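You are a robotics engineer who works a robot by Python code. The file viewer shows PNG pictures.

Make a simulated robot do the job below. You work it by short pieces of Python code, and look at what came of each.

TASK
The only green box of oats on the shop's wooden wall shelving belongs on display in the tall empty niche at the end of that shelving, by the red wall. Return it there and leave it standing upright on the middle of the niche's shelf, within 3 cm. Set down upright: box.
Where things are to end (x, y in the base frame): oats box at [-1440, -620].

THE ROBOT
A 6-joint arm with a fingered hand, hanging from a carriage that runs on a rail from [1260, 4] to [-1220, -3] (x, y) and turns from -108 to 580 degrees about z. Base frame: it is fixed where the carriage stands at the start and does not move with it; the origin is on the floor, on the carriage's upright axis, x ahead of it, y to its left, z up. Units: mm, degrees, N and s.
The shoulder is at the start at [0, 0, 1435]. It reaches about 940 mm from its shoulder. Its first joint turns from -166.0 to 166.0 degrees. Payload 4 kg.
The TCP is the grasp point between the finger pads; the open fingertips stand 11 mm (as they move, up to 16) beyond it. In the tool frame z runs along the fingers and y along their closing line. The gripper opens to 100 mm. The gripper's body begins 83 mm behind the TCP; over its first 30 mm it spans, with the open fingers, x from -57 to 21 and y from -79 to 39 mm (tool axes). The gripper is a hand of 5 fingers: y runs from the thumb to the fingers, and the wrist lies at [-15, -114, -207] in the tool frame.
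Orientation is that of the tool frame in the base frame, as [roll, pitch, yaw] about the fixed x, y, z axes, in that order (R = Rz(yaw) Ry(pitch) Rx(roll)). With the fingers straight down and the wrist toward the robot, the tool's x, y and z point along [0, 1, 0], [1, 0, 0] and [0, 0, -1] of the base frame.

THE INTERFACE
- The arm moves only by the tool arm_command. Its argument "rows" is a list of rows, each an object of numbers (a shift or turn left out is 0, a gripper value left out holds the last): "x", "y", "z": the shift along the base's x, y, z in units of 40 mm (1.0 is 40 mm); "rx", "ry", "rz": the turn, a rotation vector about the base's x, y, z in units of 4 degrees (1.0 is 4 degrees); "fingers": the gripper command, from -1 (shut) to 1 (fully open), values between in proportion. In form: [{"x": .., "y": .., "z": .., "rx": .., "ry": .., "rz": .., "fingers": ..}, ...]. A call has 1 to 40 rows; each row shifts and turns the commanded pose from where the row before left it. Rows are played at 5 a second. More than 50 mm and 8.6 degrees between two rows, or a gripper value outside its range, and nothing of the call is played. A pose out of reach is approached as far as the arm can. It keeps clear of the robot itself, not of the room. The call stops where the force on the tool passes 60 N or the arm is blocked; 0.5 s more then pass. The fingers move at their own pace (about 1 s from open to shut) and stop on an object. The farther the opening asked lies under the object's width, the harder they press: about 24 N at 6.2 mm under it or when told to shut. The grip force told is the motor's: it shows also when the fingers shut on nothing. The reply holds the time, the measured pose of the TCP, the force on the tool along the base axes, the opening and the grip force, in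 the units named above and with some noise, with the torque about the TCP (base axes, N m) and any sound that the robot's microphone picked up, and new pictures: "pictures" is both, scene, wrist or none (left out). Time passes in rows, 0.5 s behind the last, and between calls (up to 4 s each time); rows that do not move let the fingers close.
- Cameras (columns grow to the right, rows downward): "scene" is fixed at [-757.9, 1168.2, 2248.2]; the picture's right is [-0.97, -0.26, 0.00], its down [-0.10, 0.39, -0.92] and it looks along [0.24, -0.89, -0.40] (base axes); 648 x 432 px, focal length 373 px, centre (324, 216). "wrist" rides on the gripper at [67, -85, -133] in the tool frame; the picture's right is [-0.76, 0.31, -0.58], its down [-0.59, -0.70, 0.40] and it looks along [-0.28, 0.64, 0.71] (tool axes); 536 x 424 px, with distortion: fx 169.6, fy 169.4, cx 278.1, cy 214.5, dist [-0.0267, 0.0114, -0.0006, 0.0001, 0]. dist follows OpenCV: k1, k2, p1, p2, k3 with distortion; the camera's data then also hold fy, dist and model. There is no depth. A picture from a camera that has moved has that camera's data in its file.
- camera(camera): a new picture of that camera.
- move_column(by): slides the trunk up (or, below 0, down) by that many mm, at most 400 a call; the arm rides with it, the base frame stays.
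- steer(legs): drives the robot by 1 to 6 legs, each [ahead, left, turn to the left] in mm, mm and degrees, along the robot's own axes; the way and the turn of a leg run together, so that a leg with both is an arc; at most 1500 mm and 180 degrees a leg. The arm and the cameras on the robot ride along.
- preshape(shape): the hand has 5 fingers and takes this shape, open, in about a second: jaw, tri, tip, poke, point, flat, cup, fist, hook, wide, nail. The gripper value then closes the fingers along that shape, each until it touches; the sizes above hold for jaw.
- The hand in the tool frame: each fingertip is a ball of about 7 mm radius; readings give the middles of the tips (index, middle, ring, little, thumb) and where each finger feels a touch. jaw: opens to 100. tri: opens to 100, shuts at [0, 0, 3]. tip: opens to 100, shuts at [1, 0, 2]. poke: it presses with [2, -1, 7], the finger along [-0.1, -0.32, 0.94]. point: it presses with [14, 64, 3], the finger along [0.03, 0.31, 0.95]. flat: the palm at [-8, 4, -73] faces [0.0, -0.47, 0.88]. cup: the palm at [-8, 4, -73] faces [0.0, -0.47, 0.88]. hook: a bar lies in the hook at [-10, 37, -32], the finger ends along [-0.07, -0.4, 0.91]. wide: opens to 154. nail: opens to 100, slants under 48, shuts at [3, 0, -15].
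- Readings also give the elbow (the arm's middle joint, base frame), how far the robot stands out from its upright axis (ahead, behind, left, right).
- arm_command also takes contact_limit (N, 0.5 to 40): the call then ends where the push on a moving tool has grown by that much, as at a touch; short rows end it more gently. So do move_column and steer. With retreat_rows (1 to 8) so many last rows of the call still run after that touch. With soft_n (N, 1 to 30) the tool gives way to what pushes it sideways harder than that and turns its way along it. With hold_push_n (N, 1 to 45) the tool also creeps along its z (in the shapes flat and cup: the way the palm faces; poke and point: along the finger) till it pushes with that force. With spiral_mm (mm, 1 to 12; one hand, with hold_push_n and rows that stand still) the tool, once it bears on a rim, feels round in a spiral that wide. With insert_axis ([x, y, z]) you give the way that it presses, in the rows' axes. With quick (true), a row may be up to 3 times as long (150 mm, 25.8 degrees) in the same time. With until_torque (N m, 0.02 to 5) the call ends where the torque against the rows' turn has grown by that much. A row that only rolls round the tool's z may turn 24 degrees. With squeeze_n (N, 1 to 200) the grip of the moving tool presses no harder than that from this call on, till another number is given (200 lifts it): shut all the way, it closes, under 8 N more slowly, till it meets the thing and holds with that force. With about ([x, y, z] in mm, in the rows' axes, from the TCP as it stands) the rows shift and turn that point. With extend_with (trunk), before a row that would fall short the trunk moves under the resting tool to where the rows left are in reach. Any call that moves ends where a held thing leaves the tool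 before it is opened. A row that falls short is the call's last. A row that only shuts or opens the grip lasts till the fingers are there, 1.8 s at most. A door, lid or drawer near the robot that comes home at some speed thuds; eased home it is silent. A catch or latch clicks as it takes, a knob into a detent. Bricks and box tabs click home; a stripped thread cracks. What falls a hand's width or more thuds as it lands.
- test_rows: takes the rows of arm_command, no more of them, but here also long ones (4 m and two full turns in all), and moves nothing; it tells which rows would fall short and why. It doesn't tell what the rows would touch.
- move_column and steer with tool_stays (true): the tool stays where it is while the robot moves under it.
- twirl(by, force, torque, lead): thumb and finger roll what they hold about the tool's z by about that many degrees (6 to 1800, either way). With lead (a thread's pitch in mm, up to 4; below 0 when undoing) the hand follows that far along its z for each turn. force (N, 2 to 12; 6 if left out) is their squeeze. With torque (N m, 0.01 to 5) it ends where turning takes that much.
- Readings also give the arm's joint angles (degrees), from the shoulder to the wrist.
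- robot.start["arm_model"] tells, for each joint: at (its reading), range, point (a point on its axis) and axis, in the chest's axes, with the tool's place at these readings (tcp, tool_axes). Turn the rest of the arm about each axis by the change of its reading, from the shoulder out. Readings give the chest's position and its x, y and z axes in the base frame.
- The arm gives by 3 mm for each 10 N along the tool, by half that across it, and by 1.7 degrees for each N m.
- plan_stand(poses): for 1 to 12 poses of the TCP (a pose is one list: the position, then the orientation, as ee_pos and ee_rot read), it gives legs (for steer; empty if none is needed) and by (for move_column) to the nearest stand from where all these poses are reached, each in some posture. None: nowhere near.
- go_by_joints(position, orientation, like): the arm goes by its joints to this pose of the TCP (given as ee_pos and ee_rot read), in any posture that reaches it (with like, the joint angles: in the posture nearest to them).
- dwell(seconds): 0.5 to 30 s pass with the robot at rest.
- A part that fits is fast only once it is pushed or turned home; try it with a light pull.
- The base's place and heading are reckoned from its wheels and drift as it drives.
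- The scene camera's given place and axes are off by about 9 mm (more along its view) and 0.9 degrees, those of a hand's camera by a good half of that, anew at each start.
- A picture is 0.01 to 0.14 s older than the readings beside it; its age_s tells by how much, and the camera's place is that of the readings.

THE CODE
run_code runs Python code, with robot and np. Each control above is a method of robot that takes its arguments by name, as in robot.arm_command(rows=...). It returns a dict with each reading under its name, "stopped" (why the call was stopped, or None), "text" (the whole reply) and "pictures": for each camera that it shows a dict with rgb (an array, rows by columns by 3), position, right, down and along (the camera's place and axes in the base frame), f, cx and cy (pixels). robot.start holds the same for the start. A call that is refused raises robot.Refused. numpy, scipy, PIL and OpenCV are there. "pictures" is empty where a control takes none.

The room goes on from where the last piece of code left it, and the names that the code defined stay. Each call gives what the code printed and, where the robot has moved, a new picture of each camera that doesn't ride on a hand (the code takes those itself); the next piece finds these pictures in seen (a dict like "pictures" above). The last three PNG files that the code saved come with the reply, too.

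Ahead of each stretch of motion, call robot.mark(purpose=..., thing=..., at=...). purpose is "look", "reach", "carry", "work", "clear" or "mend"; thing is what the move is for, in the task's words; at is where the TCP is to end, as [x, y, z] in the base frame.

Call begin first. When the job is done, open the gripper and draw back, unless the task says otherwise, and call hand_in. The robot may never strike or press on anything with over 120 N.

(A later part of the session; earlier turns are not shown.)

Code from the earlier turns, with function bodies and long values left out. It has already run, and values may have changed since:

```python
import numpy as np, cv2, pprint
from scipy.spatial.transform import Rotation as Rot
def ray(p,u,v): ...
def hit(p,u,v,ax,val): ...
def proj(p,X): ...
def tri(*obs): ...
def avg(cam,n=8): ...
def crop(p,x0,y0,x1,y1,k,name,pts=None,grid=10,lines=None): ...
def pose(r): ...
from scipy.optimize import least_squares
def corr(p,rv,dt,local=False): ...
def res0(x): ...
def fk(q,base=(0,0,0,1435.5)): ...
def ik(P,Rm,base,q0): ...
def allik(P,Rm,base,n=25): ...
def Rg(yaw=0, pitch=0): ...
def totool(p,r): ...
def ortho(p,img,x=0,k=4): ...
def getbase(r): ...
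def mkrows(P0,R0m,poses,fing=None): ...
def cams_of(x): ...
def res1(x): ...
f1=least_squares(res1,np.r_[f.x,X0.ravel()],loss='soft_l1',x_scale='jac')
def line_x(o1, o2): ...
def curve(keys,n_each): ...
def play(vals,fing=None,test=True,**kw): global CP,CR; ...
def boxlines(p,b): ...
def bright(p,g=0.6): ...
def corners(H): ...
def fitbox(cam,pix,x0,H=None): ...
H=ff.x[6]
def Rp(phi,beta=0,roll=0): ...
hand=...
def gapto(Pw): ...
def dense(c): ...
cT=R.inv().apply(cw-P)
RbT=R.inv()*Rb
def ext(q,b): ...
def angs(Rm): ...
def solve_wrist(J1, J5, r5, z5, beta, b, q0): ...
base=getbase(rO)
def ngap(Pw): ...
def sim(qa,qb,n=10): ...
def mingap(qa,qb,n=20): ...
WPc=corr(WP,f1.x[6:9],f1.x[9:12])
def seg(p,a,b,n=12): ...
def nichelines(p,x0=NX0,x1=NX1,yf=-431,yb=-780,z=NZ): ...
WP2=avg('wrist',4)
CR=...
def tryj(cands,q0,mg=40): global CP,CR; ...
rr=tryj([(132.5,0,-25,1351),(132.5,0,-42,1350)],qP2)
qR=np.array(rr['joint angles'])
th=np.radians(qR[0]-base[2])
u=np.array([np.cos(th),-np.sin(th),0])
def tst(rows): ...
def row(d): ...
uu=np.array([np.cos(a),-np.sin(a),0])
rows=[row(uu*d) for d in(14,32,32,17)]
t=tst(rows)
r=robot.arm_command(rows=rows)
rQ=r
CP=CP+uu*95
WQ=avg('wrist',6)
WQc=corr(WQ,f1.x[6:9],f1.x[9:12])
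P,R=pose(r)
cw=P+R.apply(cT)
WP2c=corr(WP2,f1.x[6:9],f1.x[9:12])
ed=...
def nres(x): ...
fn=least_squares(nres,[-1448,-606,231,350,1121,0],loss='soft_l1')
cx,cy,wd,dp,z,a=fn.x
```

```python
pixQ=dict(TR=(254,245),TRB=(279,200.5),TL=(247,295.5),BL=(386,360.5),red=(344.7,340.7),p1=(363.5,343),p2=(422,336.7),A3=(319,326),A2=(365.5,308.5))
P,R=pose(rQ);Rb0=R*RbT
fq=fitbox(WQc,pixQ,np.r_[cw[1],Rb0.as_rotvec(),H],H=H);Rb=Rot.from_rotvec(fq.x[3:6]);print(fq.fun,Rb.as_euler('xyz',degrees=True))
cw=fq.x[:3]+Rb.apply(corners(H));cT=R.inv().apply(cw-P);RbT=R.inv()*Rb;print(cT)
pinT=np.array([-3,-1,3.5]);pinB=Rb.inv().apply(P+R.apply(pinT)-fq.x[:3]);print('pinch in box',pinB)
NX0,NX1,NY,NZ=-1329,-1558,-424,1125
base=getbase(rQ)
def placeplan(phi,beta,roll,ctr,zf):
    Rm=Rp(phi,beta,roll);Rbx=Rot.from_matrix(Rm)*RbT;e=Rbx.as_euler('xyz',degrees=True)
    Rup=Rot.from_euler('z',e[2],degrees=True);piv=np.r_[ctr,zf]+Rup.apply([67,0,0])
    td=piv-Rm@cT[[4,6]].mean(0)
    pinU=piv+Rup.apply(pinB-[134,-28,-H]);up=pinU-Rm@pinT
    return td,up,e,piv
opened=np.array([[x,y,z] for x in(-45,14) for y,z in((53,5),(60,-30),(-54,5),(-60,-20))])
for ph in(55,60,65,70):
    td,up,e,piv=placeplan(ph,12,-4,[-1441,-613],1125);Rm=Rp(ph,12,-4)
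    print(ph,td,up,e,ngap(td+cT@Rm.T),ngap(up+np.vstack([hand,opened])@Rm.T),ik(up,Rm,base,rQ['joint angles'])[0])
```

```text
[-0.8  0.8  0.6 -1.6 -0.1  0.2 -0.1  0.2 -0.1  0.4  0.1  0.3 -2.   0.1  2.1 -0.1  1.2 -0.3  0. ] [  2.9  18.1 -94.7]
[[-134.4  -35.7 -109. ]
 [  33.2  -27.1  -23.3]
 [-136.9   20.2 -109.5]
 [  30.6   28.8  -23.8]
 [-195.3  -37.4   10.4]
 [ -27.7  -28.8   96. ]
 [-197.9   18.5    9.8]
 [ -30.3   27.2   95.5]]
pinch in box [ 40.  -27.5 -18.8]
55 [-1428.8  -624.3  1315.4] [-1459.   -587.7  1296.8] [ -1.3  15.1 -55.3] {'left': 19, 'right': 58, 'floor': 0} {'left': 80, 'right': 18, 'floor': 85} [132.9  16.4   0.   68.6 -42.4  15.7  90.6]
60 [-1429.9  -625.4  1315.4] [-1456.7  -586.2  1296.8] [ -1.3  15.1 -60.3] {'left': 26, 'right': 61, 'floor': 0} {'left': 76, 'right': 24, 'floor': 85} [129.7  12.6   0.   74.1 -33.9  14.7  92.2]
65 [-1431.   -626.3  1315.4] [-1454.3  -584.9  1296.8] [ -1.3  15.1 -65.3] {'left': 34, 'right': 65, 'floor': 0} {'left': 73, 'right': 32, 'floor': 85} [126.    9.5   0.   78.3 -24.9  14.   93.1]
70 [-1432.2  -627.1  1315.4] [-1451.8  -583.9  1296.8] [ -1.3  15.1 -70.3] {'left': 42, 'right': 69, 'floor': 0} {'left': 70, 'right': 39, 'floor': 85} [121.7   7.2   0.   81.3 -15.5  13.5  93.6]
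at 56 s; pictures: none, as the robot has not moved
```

```python
td,up,e,piv=placeplan(65,12,-2.7,[-1441,-613],1125);print(td,up,e)
robot.mark(purpose='carry',thing='green box of oats',at=[float(a) for a in up])
a0=angs(CR)
vals=curve([np.r_[CP,a0],[-1451,-325,1351,94,9.2,-0.2],[-1448,-420,1349,86,10,-1],[-1440,-540,1344,73,11.5,-2.2],[td[0]-1,td[1]+10,1337,65.7,12,-2.7],np.r_[td[:2],1334,65,12,-2.7]],[2,3,4,3,2])
q=np.array(rQ['joint angles'])
for v in vals:
    Rm=Rp(*v[3:]);q,_=ik(v[:3],Rm,base,q);print(v,ngap(dense(v[:3]+cT@Rm.T)),ngap(v[:3]+hand@Rm.T),q.round())
r=play(np.vstack([vals,vals[-1],vals[-1]]));rS=r
WS=avg('wrist',6);WSc=corr(WS,f1.x[6:9],f1.x[9:12]);P,R=pose(r);cw=P+R.apply(cT);print(cw)
crop(bright(WSc),0,0,536,424,3,'a.png',grid=20,lines=boxlines(WSc,cw)+nichelines(WSc,cx+wd/2,cx-wd/2,cy+dp/2,cy-dp/2,z)[12:24]+nichelines(WSc,cx+wd/2,cx-wd/2,cy+dp/2,cy-dp/2,z)[44:55])
crop(bright(WSc,0.5),0,0,536,424,3,'b.png',grid=20)
```

```text
[-1434.5  -627.9  1315.4] [-1454.5  -585.   1296.8] [  0.   15.1 -65. ]
[-1451.5  -308.6  1351.     95.2     9.1    -0.1] {'left': 103, 'right': 73, 'floor': 79} {'left': 226, 'right': 144, 'floor': 213} [131. -34.   0. 129.   1.   2.  95.]
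[-1451.   -325.   1351.     94.      9.2    -0.2] {'left': 97, 'right': 72, 'floor': 65} {'left': 213, 'right': 127, 'floor': 203} [128. -32.   0. 128.   3.   1.  95.]
[-1450.3  -350.9  1350.7    92.      9.4    -0.4] {'left': 90, 'right': 77, 'floor': 45} {'left': 191, 'right': 102, 'floor': 187} [125. -28.   0. 126.   4.   0.  95.]
[-1449.2  -385.7  1349.9    89.1     9.7    -0.7] {'left': 84, 'right': 81, 'floor': 31} {'left': 163, 'right': 70, 'floor': 172} [123. -23.   0. 122.   3.  -1.  95.]
[-1448.  -420.  1349.    86.    10.    -1.] {'left': 81, 'right': 81, 'floor': 31} {'left': 137, 'right': 50, 'floor': 164} [122. -19.   0. 118.   1.  -1.  95.]
[-1446.3  -450.9  1348.     82.8    10.4    -1.3] {'left': 76, 'right': 79, 'floor': 30} {'left': 114, 'right': 48, 'floor': 156} [121. -14.   0. 114.  -2.  -1.  96.]
[-1444.2  -481.6  1346.9    79.4    10.8    -1.6] {'left': 68, 'right': 76, 'floor': 29} {'left': 92, 'right': 50, 'floor': 148} [121. -10.   0. 110.  -5.  -1.  96.]
[-1442.   -511.4  1345.5    76.     11.2    -1.9] {'left': 61, 'right': 71, 'floor': 29} {'left': 74, 'right': 52, 'floor': 141} [121.  -5.   0. 105.  -9.   0.  97.]
[-1440.   -540.   1344.     73.     11.5    -2.2] {'left': 54, 'right': 69, 'floor': 27} {'left': 62, 'right': 54, 'floor': 134} [121.  -1.   0. 100. -11.   2.  97.]
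[-1438.3  -570.8  1341.9    70.     11.7    -2.4] {'left': 48, 'right': 67, 'floor': 26} {'left': 59, 'right': 53, 'floor': 131} [121.   4.   0.  94. -14.   3.  97.]
[-1436.6  -600.3  1339.2    67.2    11.9    -2.6] {'left': 42, 'right': 65, 'floor': 23} {'left': 65, 'right': 52, 'floor': 128} [120.   8.   0.  88. -16.   5.  97.]
[-1435.5  -617.9  1337.     65.7    12.     -2.7] {'left': 39, 'right': 64, 'floor': 21} {'left': 68, 'right': 51, 'floor': 126} [120.  11.   0.  84. -17.   7.  97.]
[-1434.9  -624.9  1335.3    65.2    12.     -2.7] {'left': 38, 'right': 65, 'floor': 19} {'left': 69, 'right': 51, 'floor': 124} [119.  12.   0.  82. -18.   7.  96.]
[-1434.5  -627.9  1334.     65.     12.     -2.7] {'left': 37, 'right': 65, 'floor': 18} {'left': 69, 'right': 52, 'floor': 123} [119.  13.   0.  81. -18.   8.  96.]
time: 58.9
ee_pos: [-1434.9, -627.7, 1333.8]
ee_rot: [12.7, -77.4, 102.3]
force: [0.3, 0.2, -4.3]
mean force: [0.29, -0.32, -4.02]
torque: [0.05, 0.08, -0.05]
gripper_width: 50.6
grip_force: 24.2
shape: wide
fingertips: [[5.7, 30.8, 3.9], [-11.2, 29.5, 4.3], [-27.3, 30.0, 1.5], [-42.8, 55.3, -21.7], [0.7, -33.3, 3.5]]
touch: [[6.1, 26.9, 2.7], [-11.0, 26.2, 4.2], [-28.6, 24.7, 0.6], -, [-0.4, -28.0, 3.4]]
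joint angles: [119.2, 12.8, 0.0, 81.0, -17.3, 7.7, 96.4]
elbow: [-1276.7, -106.5, 1287.9]
joints allow a turn about the tool's z of: [60.0, -40.0]
trunk travel left (down, up): [-593.0, 7.0]
robot x, y, heading: [-1213.2, -3.7, -0.8]
stands out: [305.0, 285.0, 97.0, 657.0]
chest position: [-1215.9, -3.5, 1640.9]
chest axes: [[0.9999, -0.012, 0.0001], [0.012, 0.9999, 0.0003], [-0.0001, -0.0003, 1.0]]
[[-1441.7  -545.1  1177.8]
 [-1421.6  -588.7  1359.9]
 [-1492.6  -568.6  1177.8]
 [-1472.4  -612.1  1360. ]
 [-1387.6  -662.9  1143.6]
 [-1367.4  -706.4  1325.8]
 [-1438.4  -686.3  1143.7]
 [-1418.3  -729.8  1325.8]]
at 59 s; pictures: scene, a.png, b.png
```

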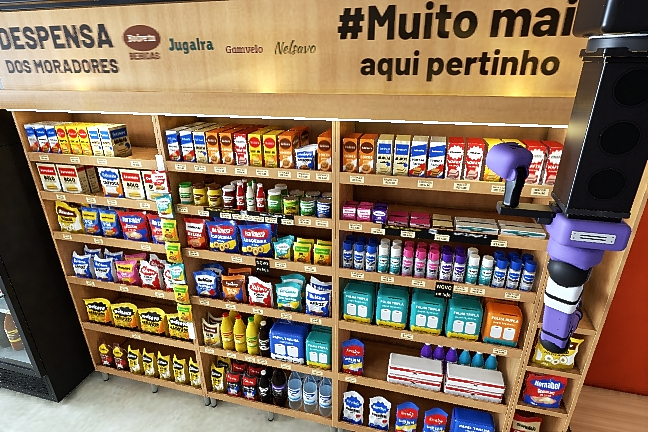

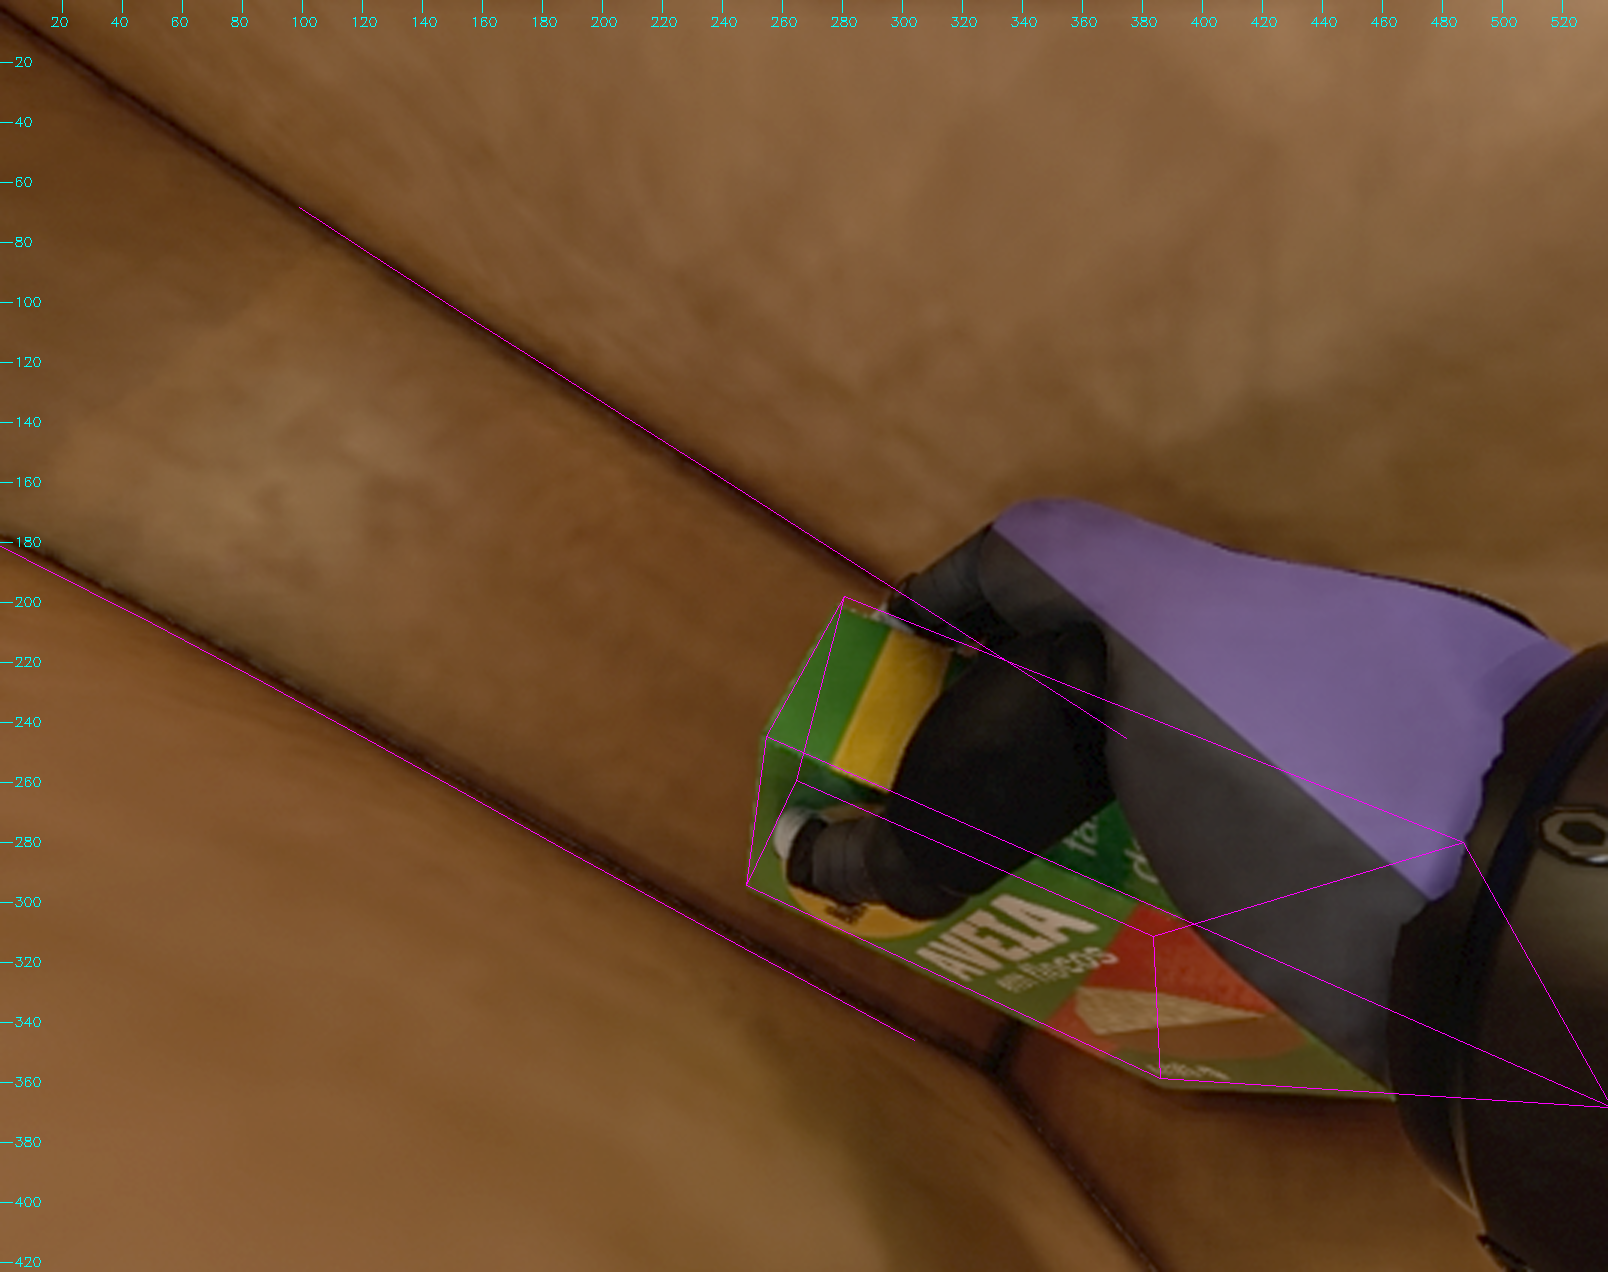

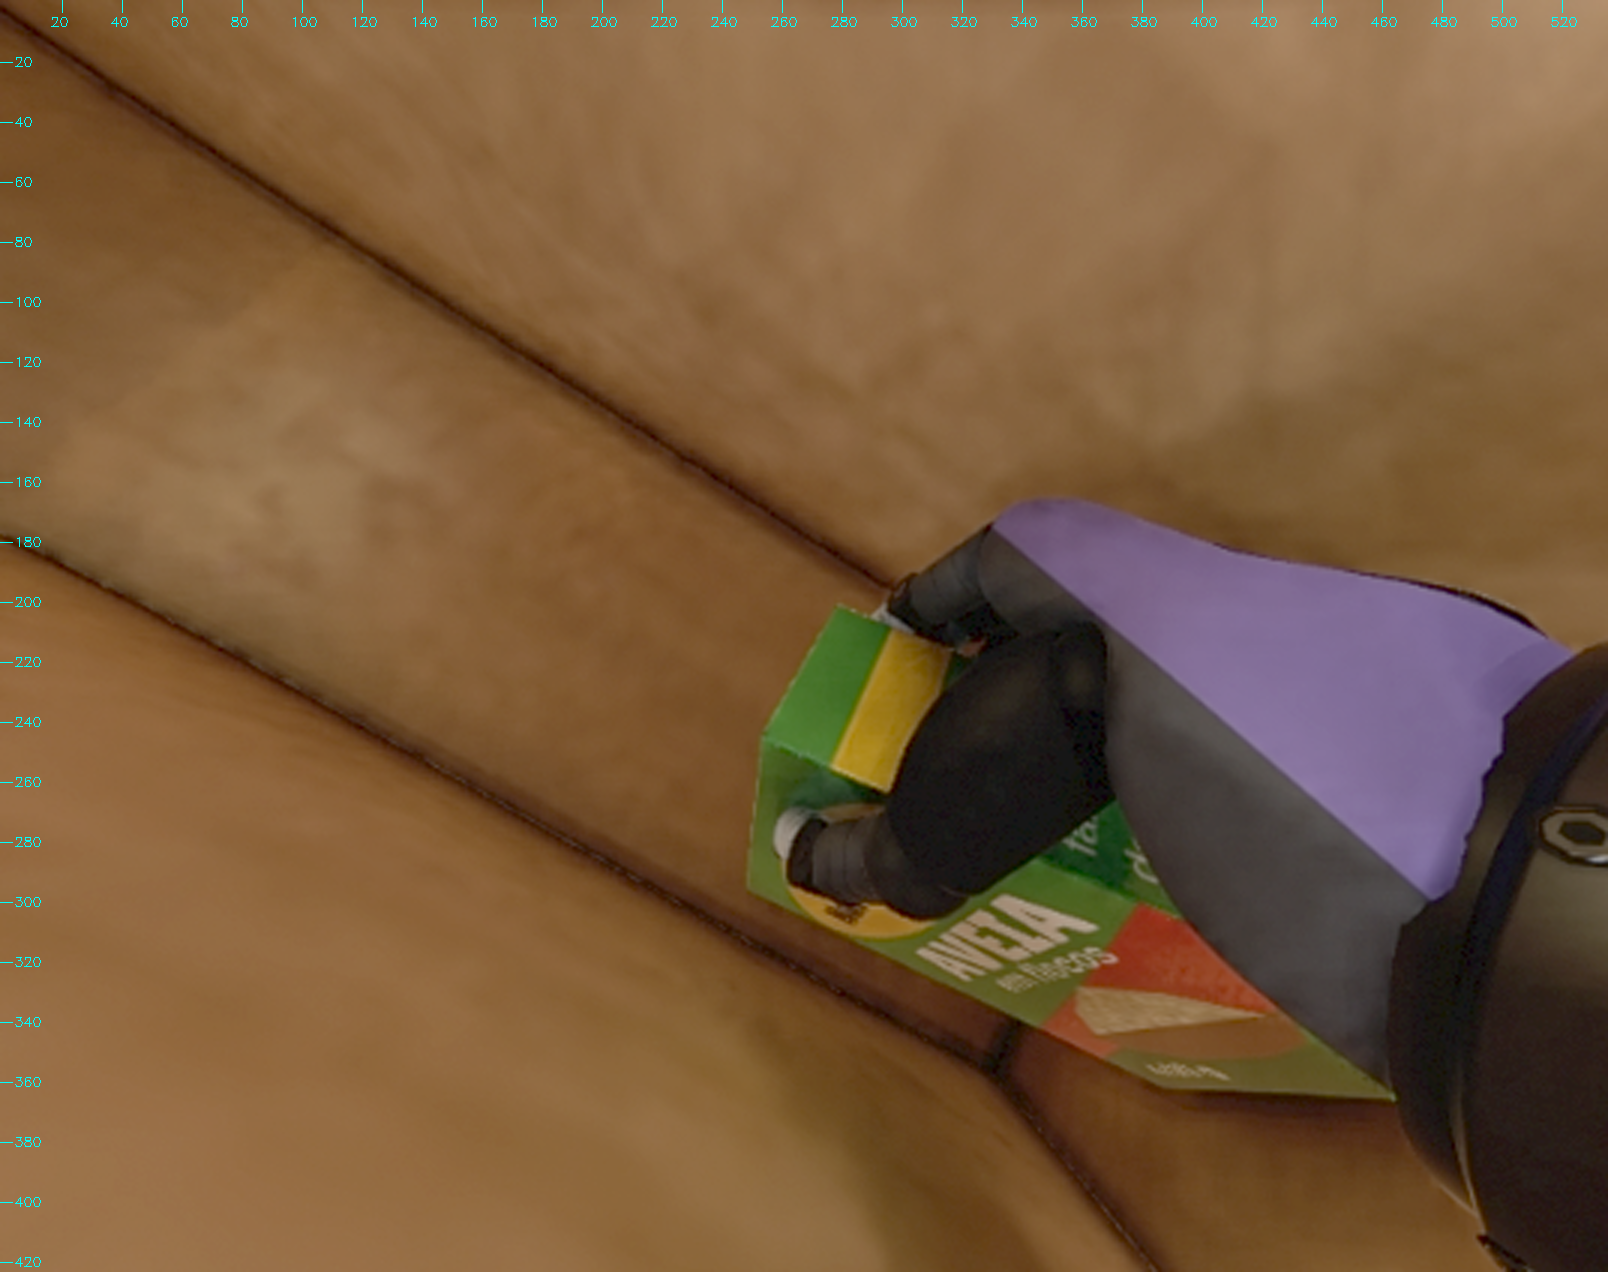

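```python
ed+= [(WSc,'BR',[(0,2.5),(100,70),(200,133.5),(290,193)]),(WSc,'BL',[(0,178),(100,229),(200,285),(300,341),(331,358)]),(WSc,'Bf',[(331,358),(337,342)])]
fn=least_squares(nres,fn.x,loss='soft_l1');print(fn.x,fn.fun);print(np.sqrt(np.diag(np.linalg.inv(fn.jac.T@fn.jac))))
cx,cy,wd,dp,z,a=fn.x;print('x',cx+wd/2,cx-wd/2,'y',cy+dp/2,cy-dp/2)
print('corner',tri((WSc,331,358),(WQc,252.7,400)), hit(WSc,385,422,0,cx+wd/2))
pixS=dict(TR=(254,244.5),TRB=(279,200.5),TL=(248.3,295.5),BL=(388,362),red=(346.5,342),p1=(365.5,344.3),p2=(423,337.7),A3=(320,327),A2=(365.5,308.5))
fs=fitbox(WSc,pixS,np.r_[cw[1],(R*RbT).as_rotvec(),H],H=H);Rb=Rot.from_rotvec(fs.x[3:6]);print(fs.fun,Rb.as_euler('xyz',degrees=True))
cw=fs.x[:3]+Rb.apply(corners(H));print(cw);cT=R.inv().apply(cw-P);RbT=R.inv()*Rb
```

```text
[-1443.2  -602.2   231.5   352.6  1124.8    -0.3] [ 0.1 -0.8 -0.2  0.   0.4 -0.1  1.  -0.1 -1.8 -5.   0.7  0.8  0.1 -1.1  1.6  1.6 -0.2  2.1  1.7 -0.  -0.4  0.2  3.4  0.4  0.  -1.5 -0.3  0.4 -0.7 -0.9  0.8
  0.2 -3.8  0.2 -0.2  0.2 -1.5  0.1  0.7  0.8 -0.1 -0.3 -0.5 -0.3 -0.7]
[1.6 5.2 4.1 3.1 3.8 0.3]
x -1327.4456850009894 -1558.936359889388 y -425.90212226569736 -778.5249580025251
corner (array([-1330.8,  -774.9,  1124.6]), [2.7, 2.7]) [-1327.4  -667.4  1117.7]
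[-1.   0.8  0.8 -1.3 -0.1  0.4  0.2  0.6 -0.5  0.2 -0.4  0.1 -1.7 -0.   2.2 -0.5  1.2 -0.2  0. ] [  0.7  15.7 -65. ]
[[-1440.1  -542.4  1179.5]
 [-1420.6  -589.4  1360.9]
 [-1490.9  -566.   1178.8]
 [-1471.4  -612.9  1360.2]
 [-1385.5  -659.3  1143.3]
 [-1366.   -706.3  1324.7]
 [-1436.3  -682.9  1142.7]
 [-1416.8  -729.8  1324.1]]
at 59 s; pictures: none, as the robot has not moved
```

```python
rows=[row(np.array(d,float)) for d in([-1,-1,-5],[-1,-1,-5],[0,0,-4],[0,0,-2.5],[0,0,-2],[0,0,-2],[0,0,-2],[0,0,-2],[0,0,-2])]
r=robot.arm_command(rows=rows,contact_limit=2.5);print(r['text']);rU=r
WU=avg('wrist',6);WUc=corr(WU,f1.x[6:9],f1.x[9:12]);P,R=pose(r);cw=P+R.apply(cT);print(cw)
crop(bright(WUc,0.5),220,180,480,400,6,'a.png',lines=boxlines(WUc,cw))
```

```text
time: 61.1
ee_pos: [-1435.4, -629.4, 1314.8]
ee_rot: [12.0, -77.5, 103.1]
force: [0.1, -0.2, -3.9]
torque: [0.06, 0.03, 0.0]
gripper_width: 50.5
grip_force: 24.2
shape: wide
fingertips: [[5.7, 30.8, 3.9], [-11.2, 29.5, 4.3], [-28.0, 28.9, 1.5], [-42.8, 55.3, -21.7], [0.7, -33.3, 3.5]]
touch: [[5.7, 27.1, 2.5], [-10.6, 26.2, 4.0], [-28.6, 25.1, 1.2], -, [-0.7, -28.1, 2.5]]
joint angles: [119.3, 13.5, 0.0, 76.6, -17.6, 11.2, 95.3]
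elbow: [-1275.4, -108.8, 1292.5]
joints allow a turn about the tool's z of: [70.0, -40.0]
trunk travel left (down, up): [-593.0, 7.0]
robot x, y, heading: [-1213.2, -3.7, -0.8]
stands out: [305.0, 287.0, 97.0, 659.0]
chest position: [-1215.9, -3.6, 1640.8]
chest axes: [[0.9999, -0.0119, 0.0001], [0.0119, 0.9999, 0.0003], [-0.0001, -0.0003, 1.0]]
stopped in row 8: the force on the tool changed by as much as was asked; the commanded pose now lies on the row's line, as far along as the tool got
[[-1440.5  -543.8  1160.7]
 [-1421.3  -591.1  1342. ]
 [-1491.2  -567.4  1159.9]
 [-1472.   -614.8  1341.2]
 [-1385.5  -660.5  1124.4]
 [-1366.3  -707.8  1305.7]
 [-1436.3  -684.1  1123.6]
 [-1417.1  -731.5  1304.9]]
at 61 s; pictures: scene, a.png
```

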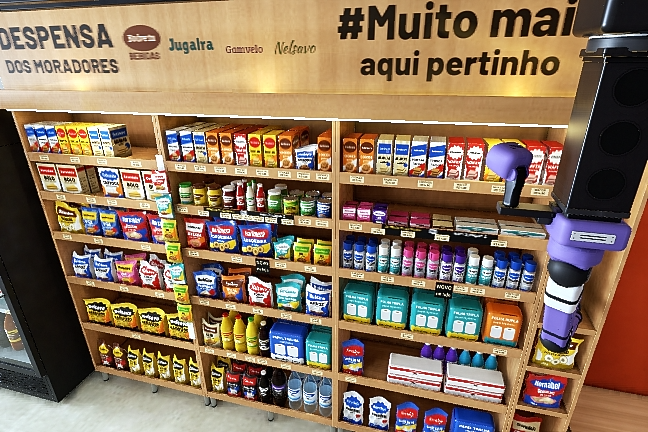

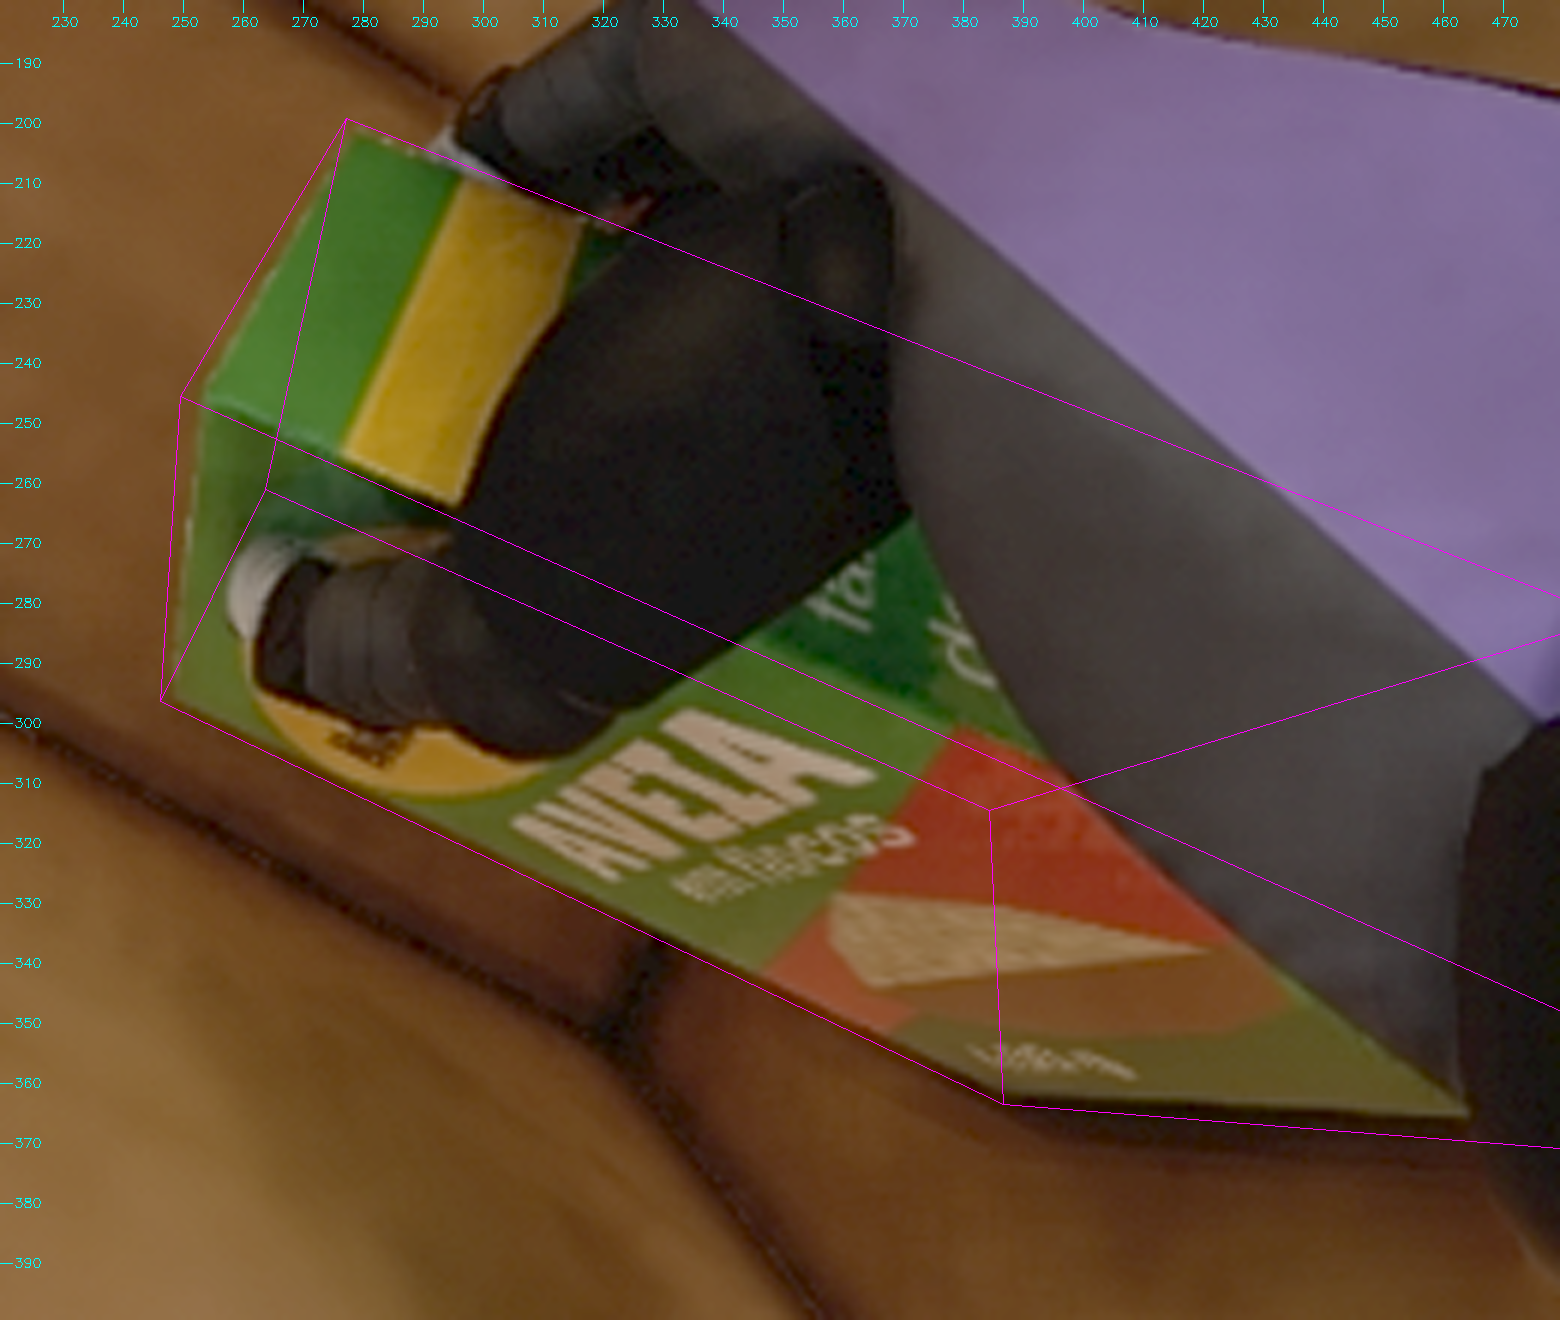

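```python
Rb=R*RbT;e=Rb.as_euler('xyz',degrees=True);piv=cw[[4,6]].mean(0);pinW=P+R.apply(pinT);ax=Rot.from_euler('z',e[2],degrees=True).apply([0,1,0])
CP=P.copy();arc=[]
for t in np.linspace(0,1,10)[1:]:
    s_=0.4*t+0.6*(3*t*t-2*t**3);Rr=Rot.from_rotvec(-ax*np.radians(e[1])*s_)
    arc.append(np.r_[CP+(piv+Rr.apply(pinW-piv)-pinW)+[0,0,-2.0],65,12,-2.7-0.5*s_])
c=piv+Rr.apply(cw-piv)+[0,0,-2];print(arc[-1],c.mean(0),ngap(arc[-1][:3]+hand@Rp(*arc[-1][3:]).T))
arc=np.array(arc);r=play(np.vstack([arc,arc[-1],arc[-1]]));rV=r
WV=avg('wrist',6);WVc=corr(WV,f1.x[6:9],f1.x[9:12])
crop(bright(WVc,0.5),200,170,480,400,5,'a.png',lines=boxlines(WVc,c));crop(bright(WVc,0.5),200,170,480,400,5,'b.png')
```

```text
[-1456.4  -584.7  1293.5    65.     12.     -3.2] [-1440.7  -612.3  1216.1] {'left': 91, 'right': 30, 'floor': 82}
time: 63.4
ee_pos: [-1457.8, -586.1, 1293.2]
ee_rot: [14.3, -77.5, 100.9]
force: [0.7, 0.3, 0.6]
mean force: [0.06, 0.29, 0.57]
torque: [-0.15, -0.06, 0.05]
gripper_width: 50.5
grip_force: 23.9
shape: wide
fingertips: [[5.7, 30.8, 3.9], [-11.2, 29.5, 4.3], [-28.0, 28.9, 1.5], [-42.8, 55.3, -21.7], [1.3, -33.5, 2.7]]
touch: [[5.1, 26.0, 4.8], [-10.5, 25.5, 3.6], [-26.7, 24.1, 2.0], -, [-0.5, -28.0, 3.3]]
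joint angles: [126.2, 9.9, 0.0, 77.5, -24.8, 13.9, 93.7]
elbow: [-1276.5, -83.8, 1280.1]
joints allow a turn about the tool's z of: [70.0, -30.0]
trunk travel left (down, up): [-593.0, 7.0]
robot x, y, heading: [-1213.1, -3.7, -0.8]
stands out: [305.0, 309.0, 99.0, 615.0]
chest position: [-1215.9, -3.7, 1640.9]
chest axes: [[0.9999, -0.0119, 0.0001], [0.0119, 0.9999, 0.0], [-0.0001, 0.0, 1.0]]
at 63 s; pictures: scene, a.png, b.png
```

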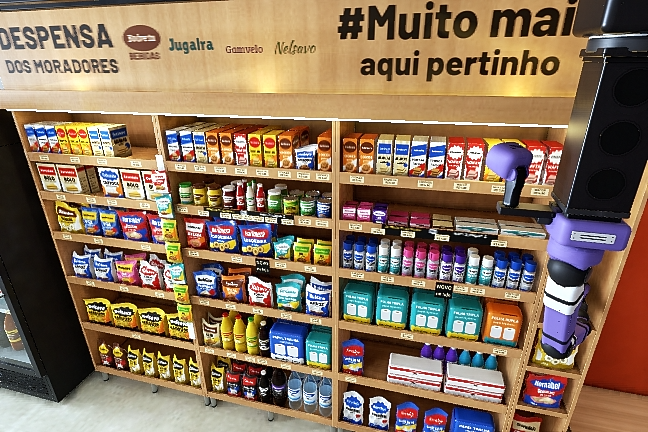

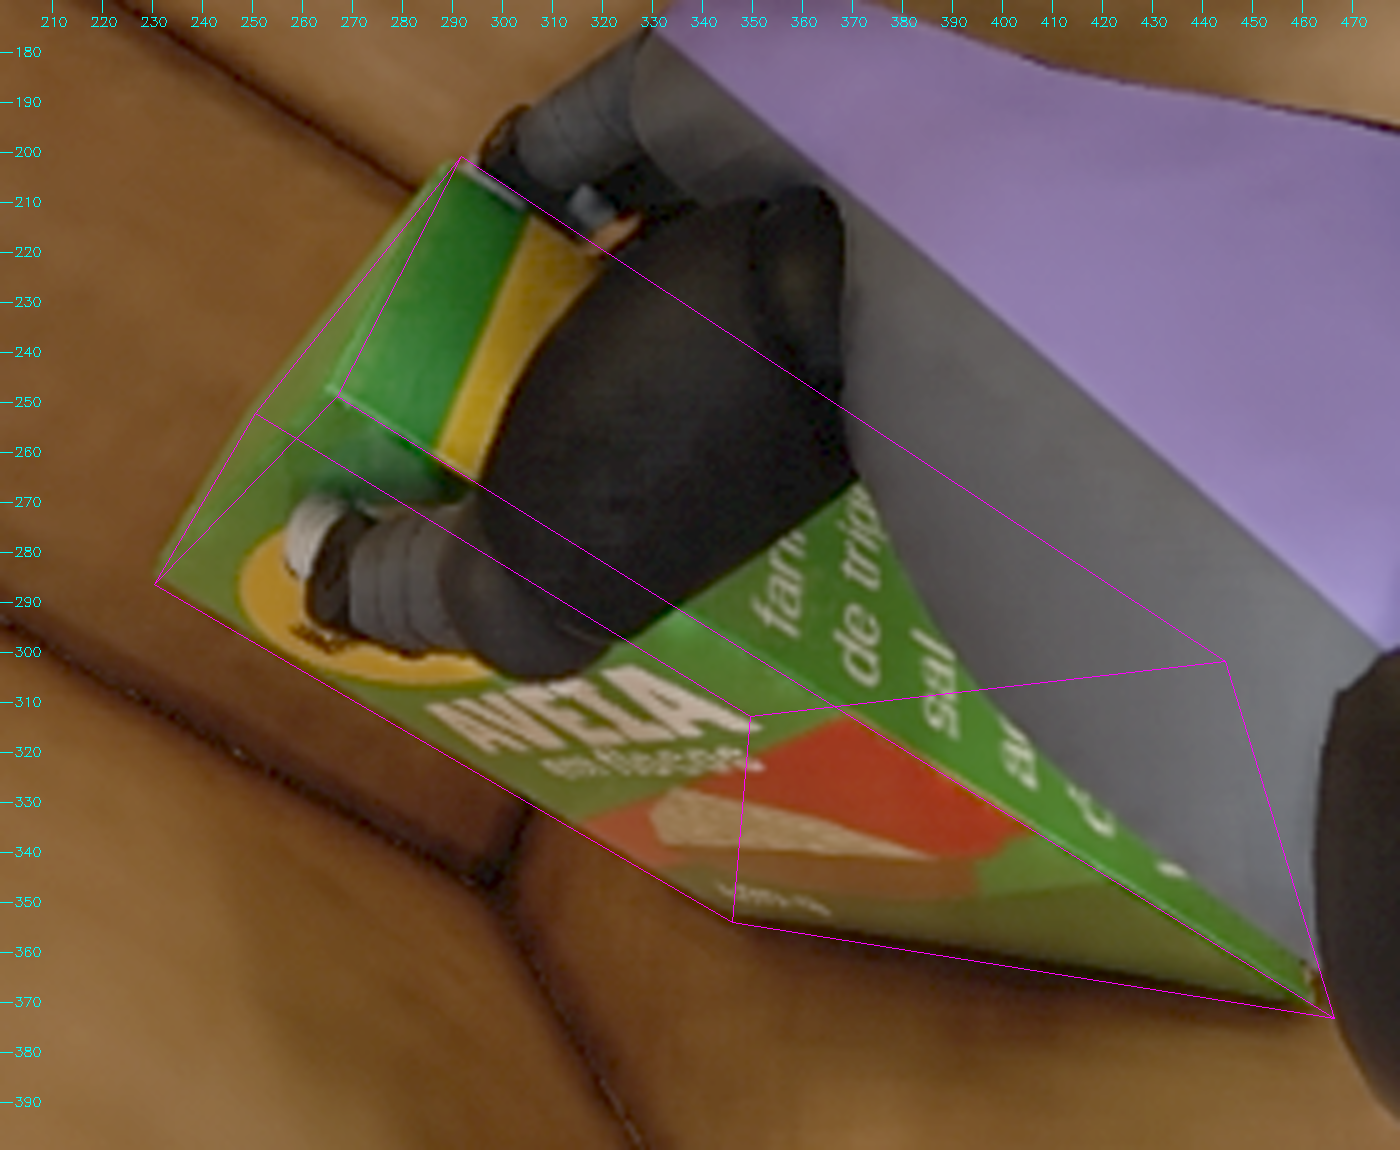

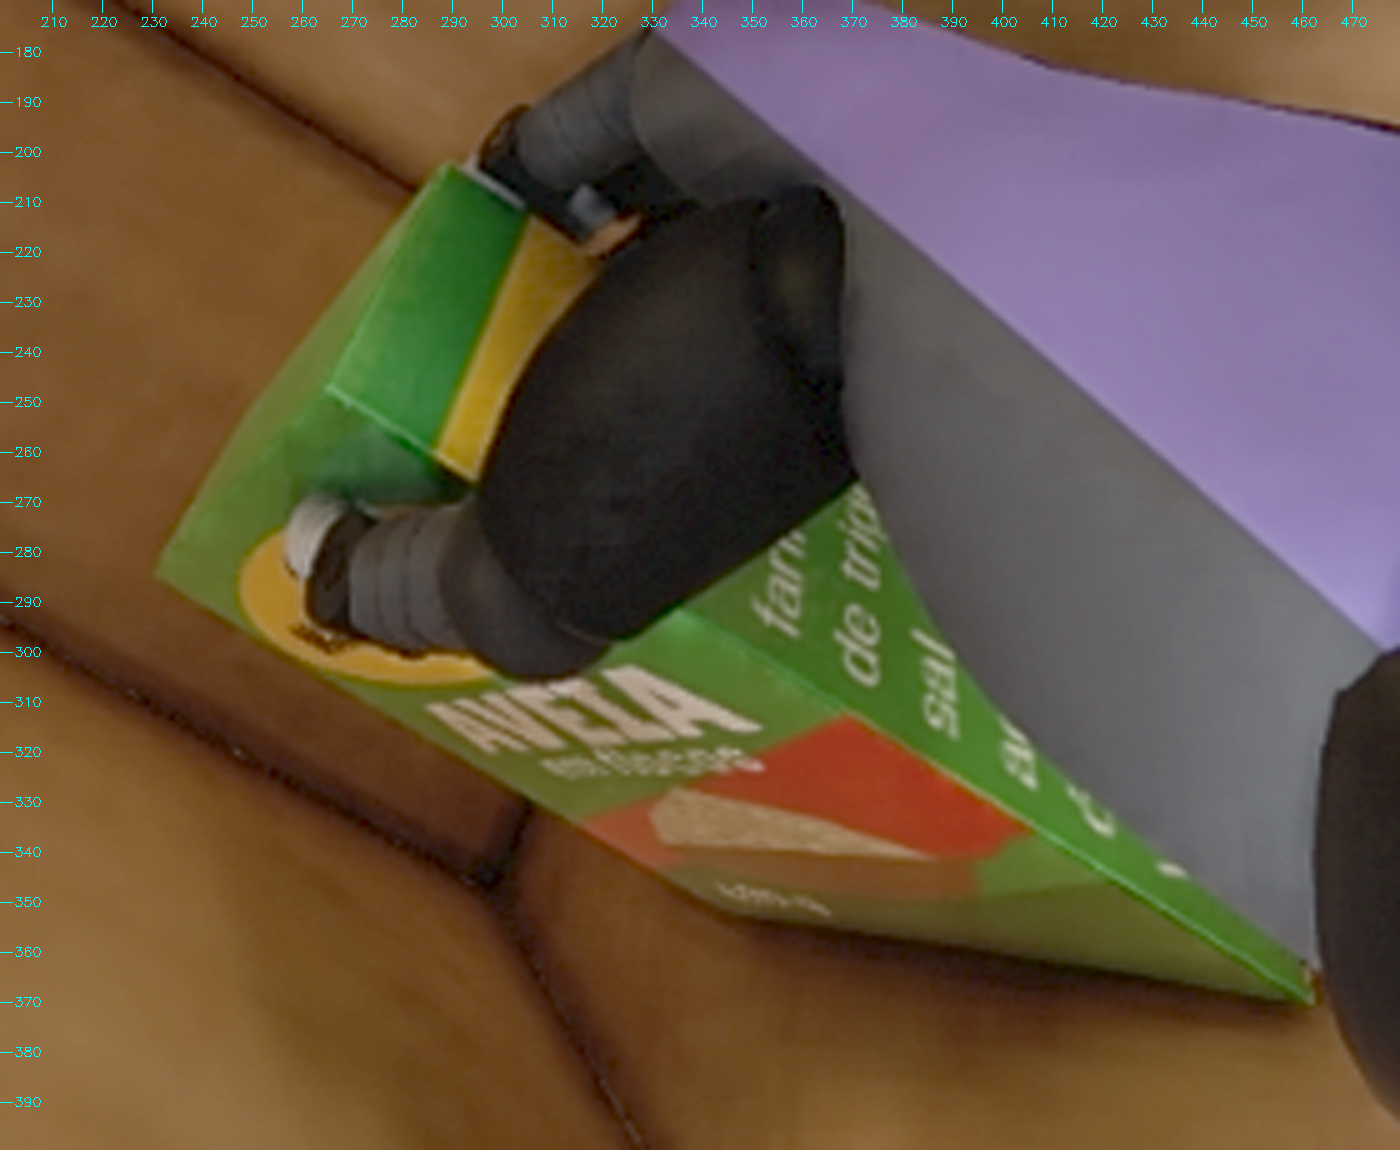

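```python
pixV=dict(TR=(264.7,247),TRB=(289.5,202),TL=(230.3,284.5),BL=(346,352.5),BR=(462,370.5),red=(315.5,334),p2=(387,341),A3=(297,321),A2=(351.5,315.5))
fv=fitbox(WVc,pixV,np.r_[c[1],0,0,np.radians(-65),H],H=H);Rb=Rot.from_rotvec(fv.x[3:6]);cV=fv.x[:3]+Rb.apply(corners(H))
ev=Rb.as_euler('xyz',degrees=True);print(fv.fun,ev,cV.mean(0),cV[::2,2])
assert abs(ev[0])<3 and abs(ev[1])<3
s0=arc[-1]
out=curve([s0,s0+[-4,9,25,1,0,1],[-1463,-553,1362,69,12,-1],[-1460,-495,1384,76,11,0],[-1453,-405,1388,86,10,0],[-1452,-350,1388,91,9,0],[-1452,-340,1388,92,9,0]],[2,3,2,3,2,1])
fp=np.array([[x,y,z] for x,y,z in([6,42,2],[-11,44,4],[-28,42,0],[-43,42,-19],[-45,27,-46],[8,34,-33],[0,-44,3],[0,-42,-20],[0,-30,-45])],float)
for v in out:
    Rm=Rp(*v[3:]);pb=Rb.inv().apply(v[:3]+fp@Rm.T-fv.x[:3]);d=np.linalg.norm(np.maximum(0,np.maximum([0,-56,-H]-pb,pb-[134,0,0])),axis=1)
    print(v,ngap(v[:3]+np.vstack([hand,opened])@Rm.T),'to box',d.round())
robot.mark(purpose='clear',thing='green box of oats',at=[-1452,-340,1388])
vals=np.vstack([s0,s0,s0,s0,out])
r=play(vals,[-0.3,-0.15,0.1,0.1]+[0.1]*7+[0.3]*(len(out)-7));rW=r
WW=avg('wrist',6);WWc=corr(WW,f1.x[6:9],f1.x[9:12])
crop(bright(WWc),0,0,536,424,3,'a.png',grid=20,lines=boxlines(WWc,cV));crop(bright(WWc,0.5),200,230,400,424,7,'b.png')
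```

```text
[-0.5  0.6  0.1 -0.9  0.6  0.6 -0.8  0.2 -0.1  0.2 -0.7  0.6 -0.3 -0.1  1.3 -0.5  0.4 -0.6  0. ] [  1.2   0.7 -65.1] [-1441.1  -615.3  1216.6] [1123.9 1122.7 1122.2 1121. ]
[-1458.7  -580.8  1305.6    65.4    12.     -2.7] {'left': 76, 'right': 28, 'floor': 94} to box [13. 16. 15. 17.  8.  9. 16. 14. 17.]
[-1460.4  -575.7  1318.5    66.     12.     -2.2] {'left': 77, 'right': 27, 'floor': 108} to box [20. 15. 14. 15. 14. 17. 18. 15. 22.]
[-1461.6  -570.1  1333.     66.7    12.     -1.8] {'left': 78, 'right': 26, 'floor': 122} to box [32. 20. 13. 13. 20. 31. 27. 23. 29.]
[-1462.6  -563.2  1348.2    67.6    12.     -1.4] {'left': 79, 'right': 26, 'floor': 138} to box [46. 31. 15. 11. 27. 47. 41. 37. 43.]
[-1463.  -553.  1362.    69.    12.    -1.] {'left': 79, 'right': 27, 'floor': 152} to box [58. 43. 25. 15. 37. 64. 55. 53. 59.]
[-1462.   -528.2  1375.5    72.     11.6    -0.4] {'left': 77, 'right': 29, 'floor': 167} to box [76. 59. 43. 41. 62. 89. 74. 78. 87.]
[-1460.  -495.  1384.    76.    11.     0.] {'left': 75, 'right': 32, 'floor': 182} to box [ 98.  82.  70.  74.  94. 117.  97. 106. 118.]
[-1457.6  -464.9  1386.2    79.5    10.7     0. ] {'left': 71, 'right': 35, 'floor': 190} to box [119. 105.  95. 102. 122. 141. 117. 130. 145.]
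[-1454.8  -434.5  1387.5    82.9    10.3     0. ] {'left': 68, 'right': 41, 'floor': 198} to box [142. 130. 122. 131. 151. 167. 140. 156. 172.]
[-1453.  -405.  1388.    86.    10.     0.] {'left': 69, 'right': 52, 'floor': 203} to box [166. 155. 149. 159. 181. 193. 163. 181. 199.]
[-1452.3  -373.8  1388.     88.9     9.4     0. ] {'left': 79, 'right': 64, 'floor': 211} to box [194. 184. 179. 191. 213. 223. 189. 208. 228.]
[-1452.  -350.  1388.    91.     9.     0.] {'left': 92, 'right': 82, 'floor': 221} to box [217. 207. 203. 215. 237. 246. 209. 229. 250.]
[-1452.  -340.  1388.    92.     9.     0.] {'left': 98, 'right': 90, 'floor': 225} to box [226. 217. 213. 226. 247. 255. 217. 237. 259.]
time: 68.1
ee_pos: [-1452.2, -340.6, 1388.1]
ee_rot: [-0.9, -81.2, 88.9]
force: [0.1, 0.2, 0.2]
torque: [-0.02, 0.03, 0.0]
gripper_width: 100.6
grip_force: 0.1
shape: wide
fingertips: [[6.2, 54.7, -0.2], [-11.0, 57.0, 4.0], [-27.4, 58.4, 0.2], [-45.0, 54.2, -21.3], [-0.1, -57.7, 2.5]]
joint angles: [129.3, -28.8, 0.0, 133.0, -0.6, -7.2, 95.6]
elbow: [-1121.5, 109.1, 1297.3]
joints allow a turn about the tool's z of: [40.0, -90.0]
trunk travel left (down, up): [-593.0, 7.0]
robot x, y, heading: [-1213.2, -3.7, -0.8]
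stands out: [305.0, 302.0, 190.0, 354.0]
chest position: [-1216.0, -3.7, 1640.9]
chest axes: [[0.9999, -0.012, 0.0], [0.012, 0.9999, 0.0001], [0.0, -0.0001, 1.0]]
at 68 s; pictures: scene, a.png, b.png
```

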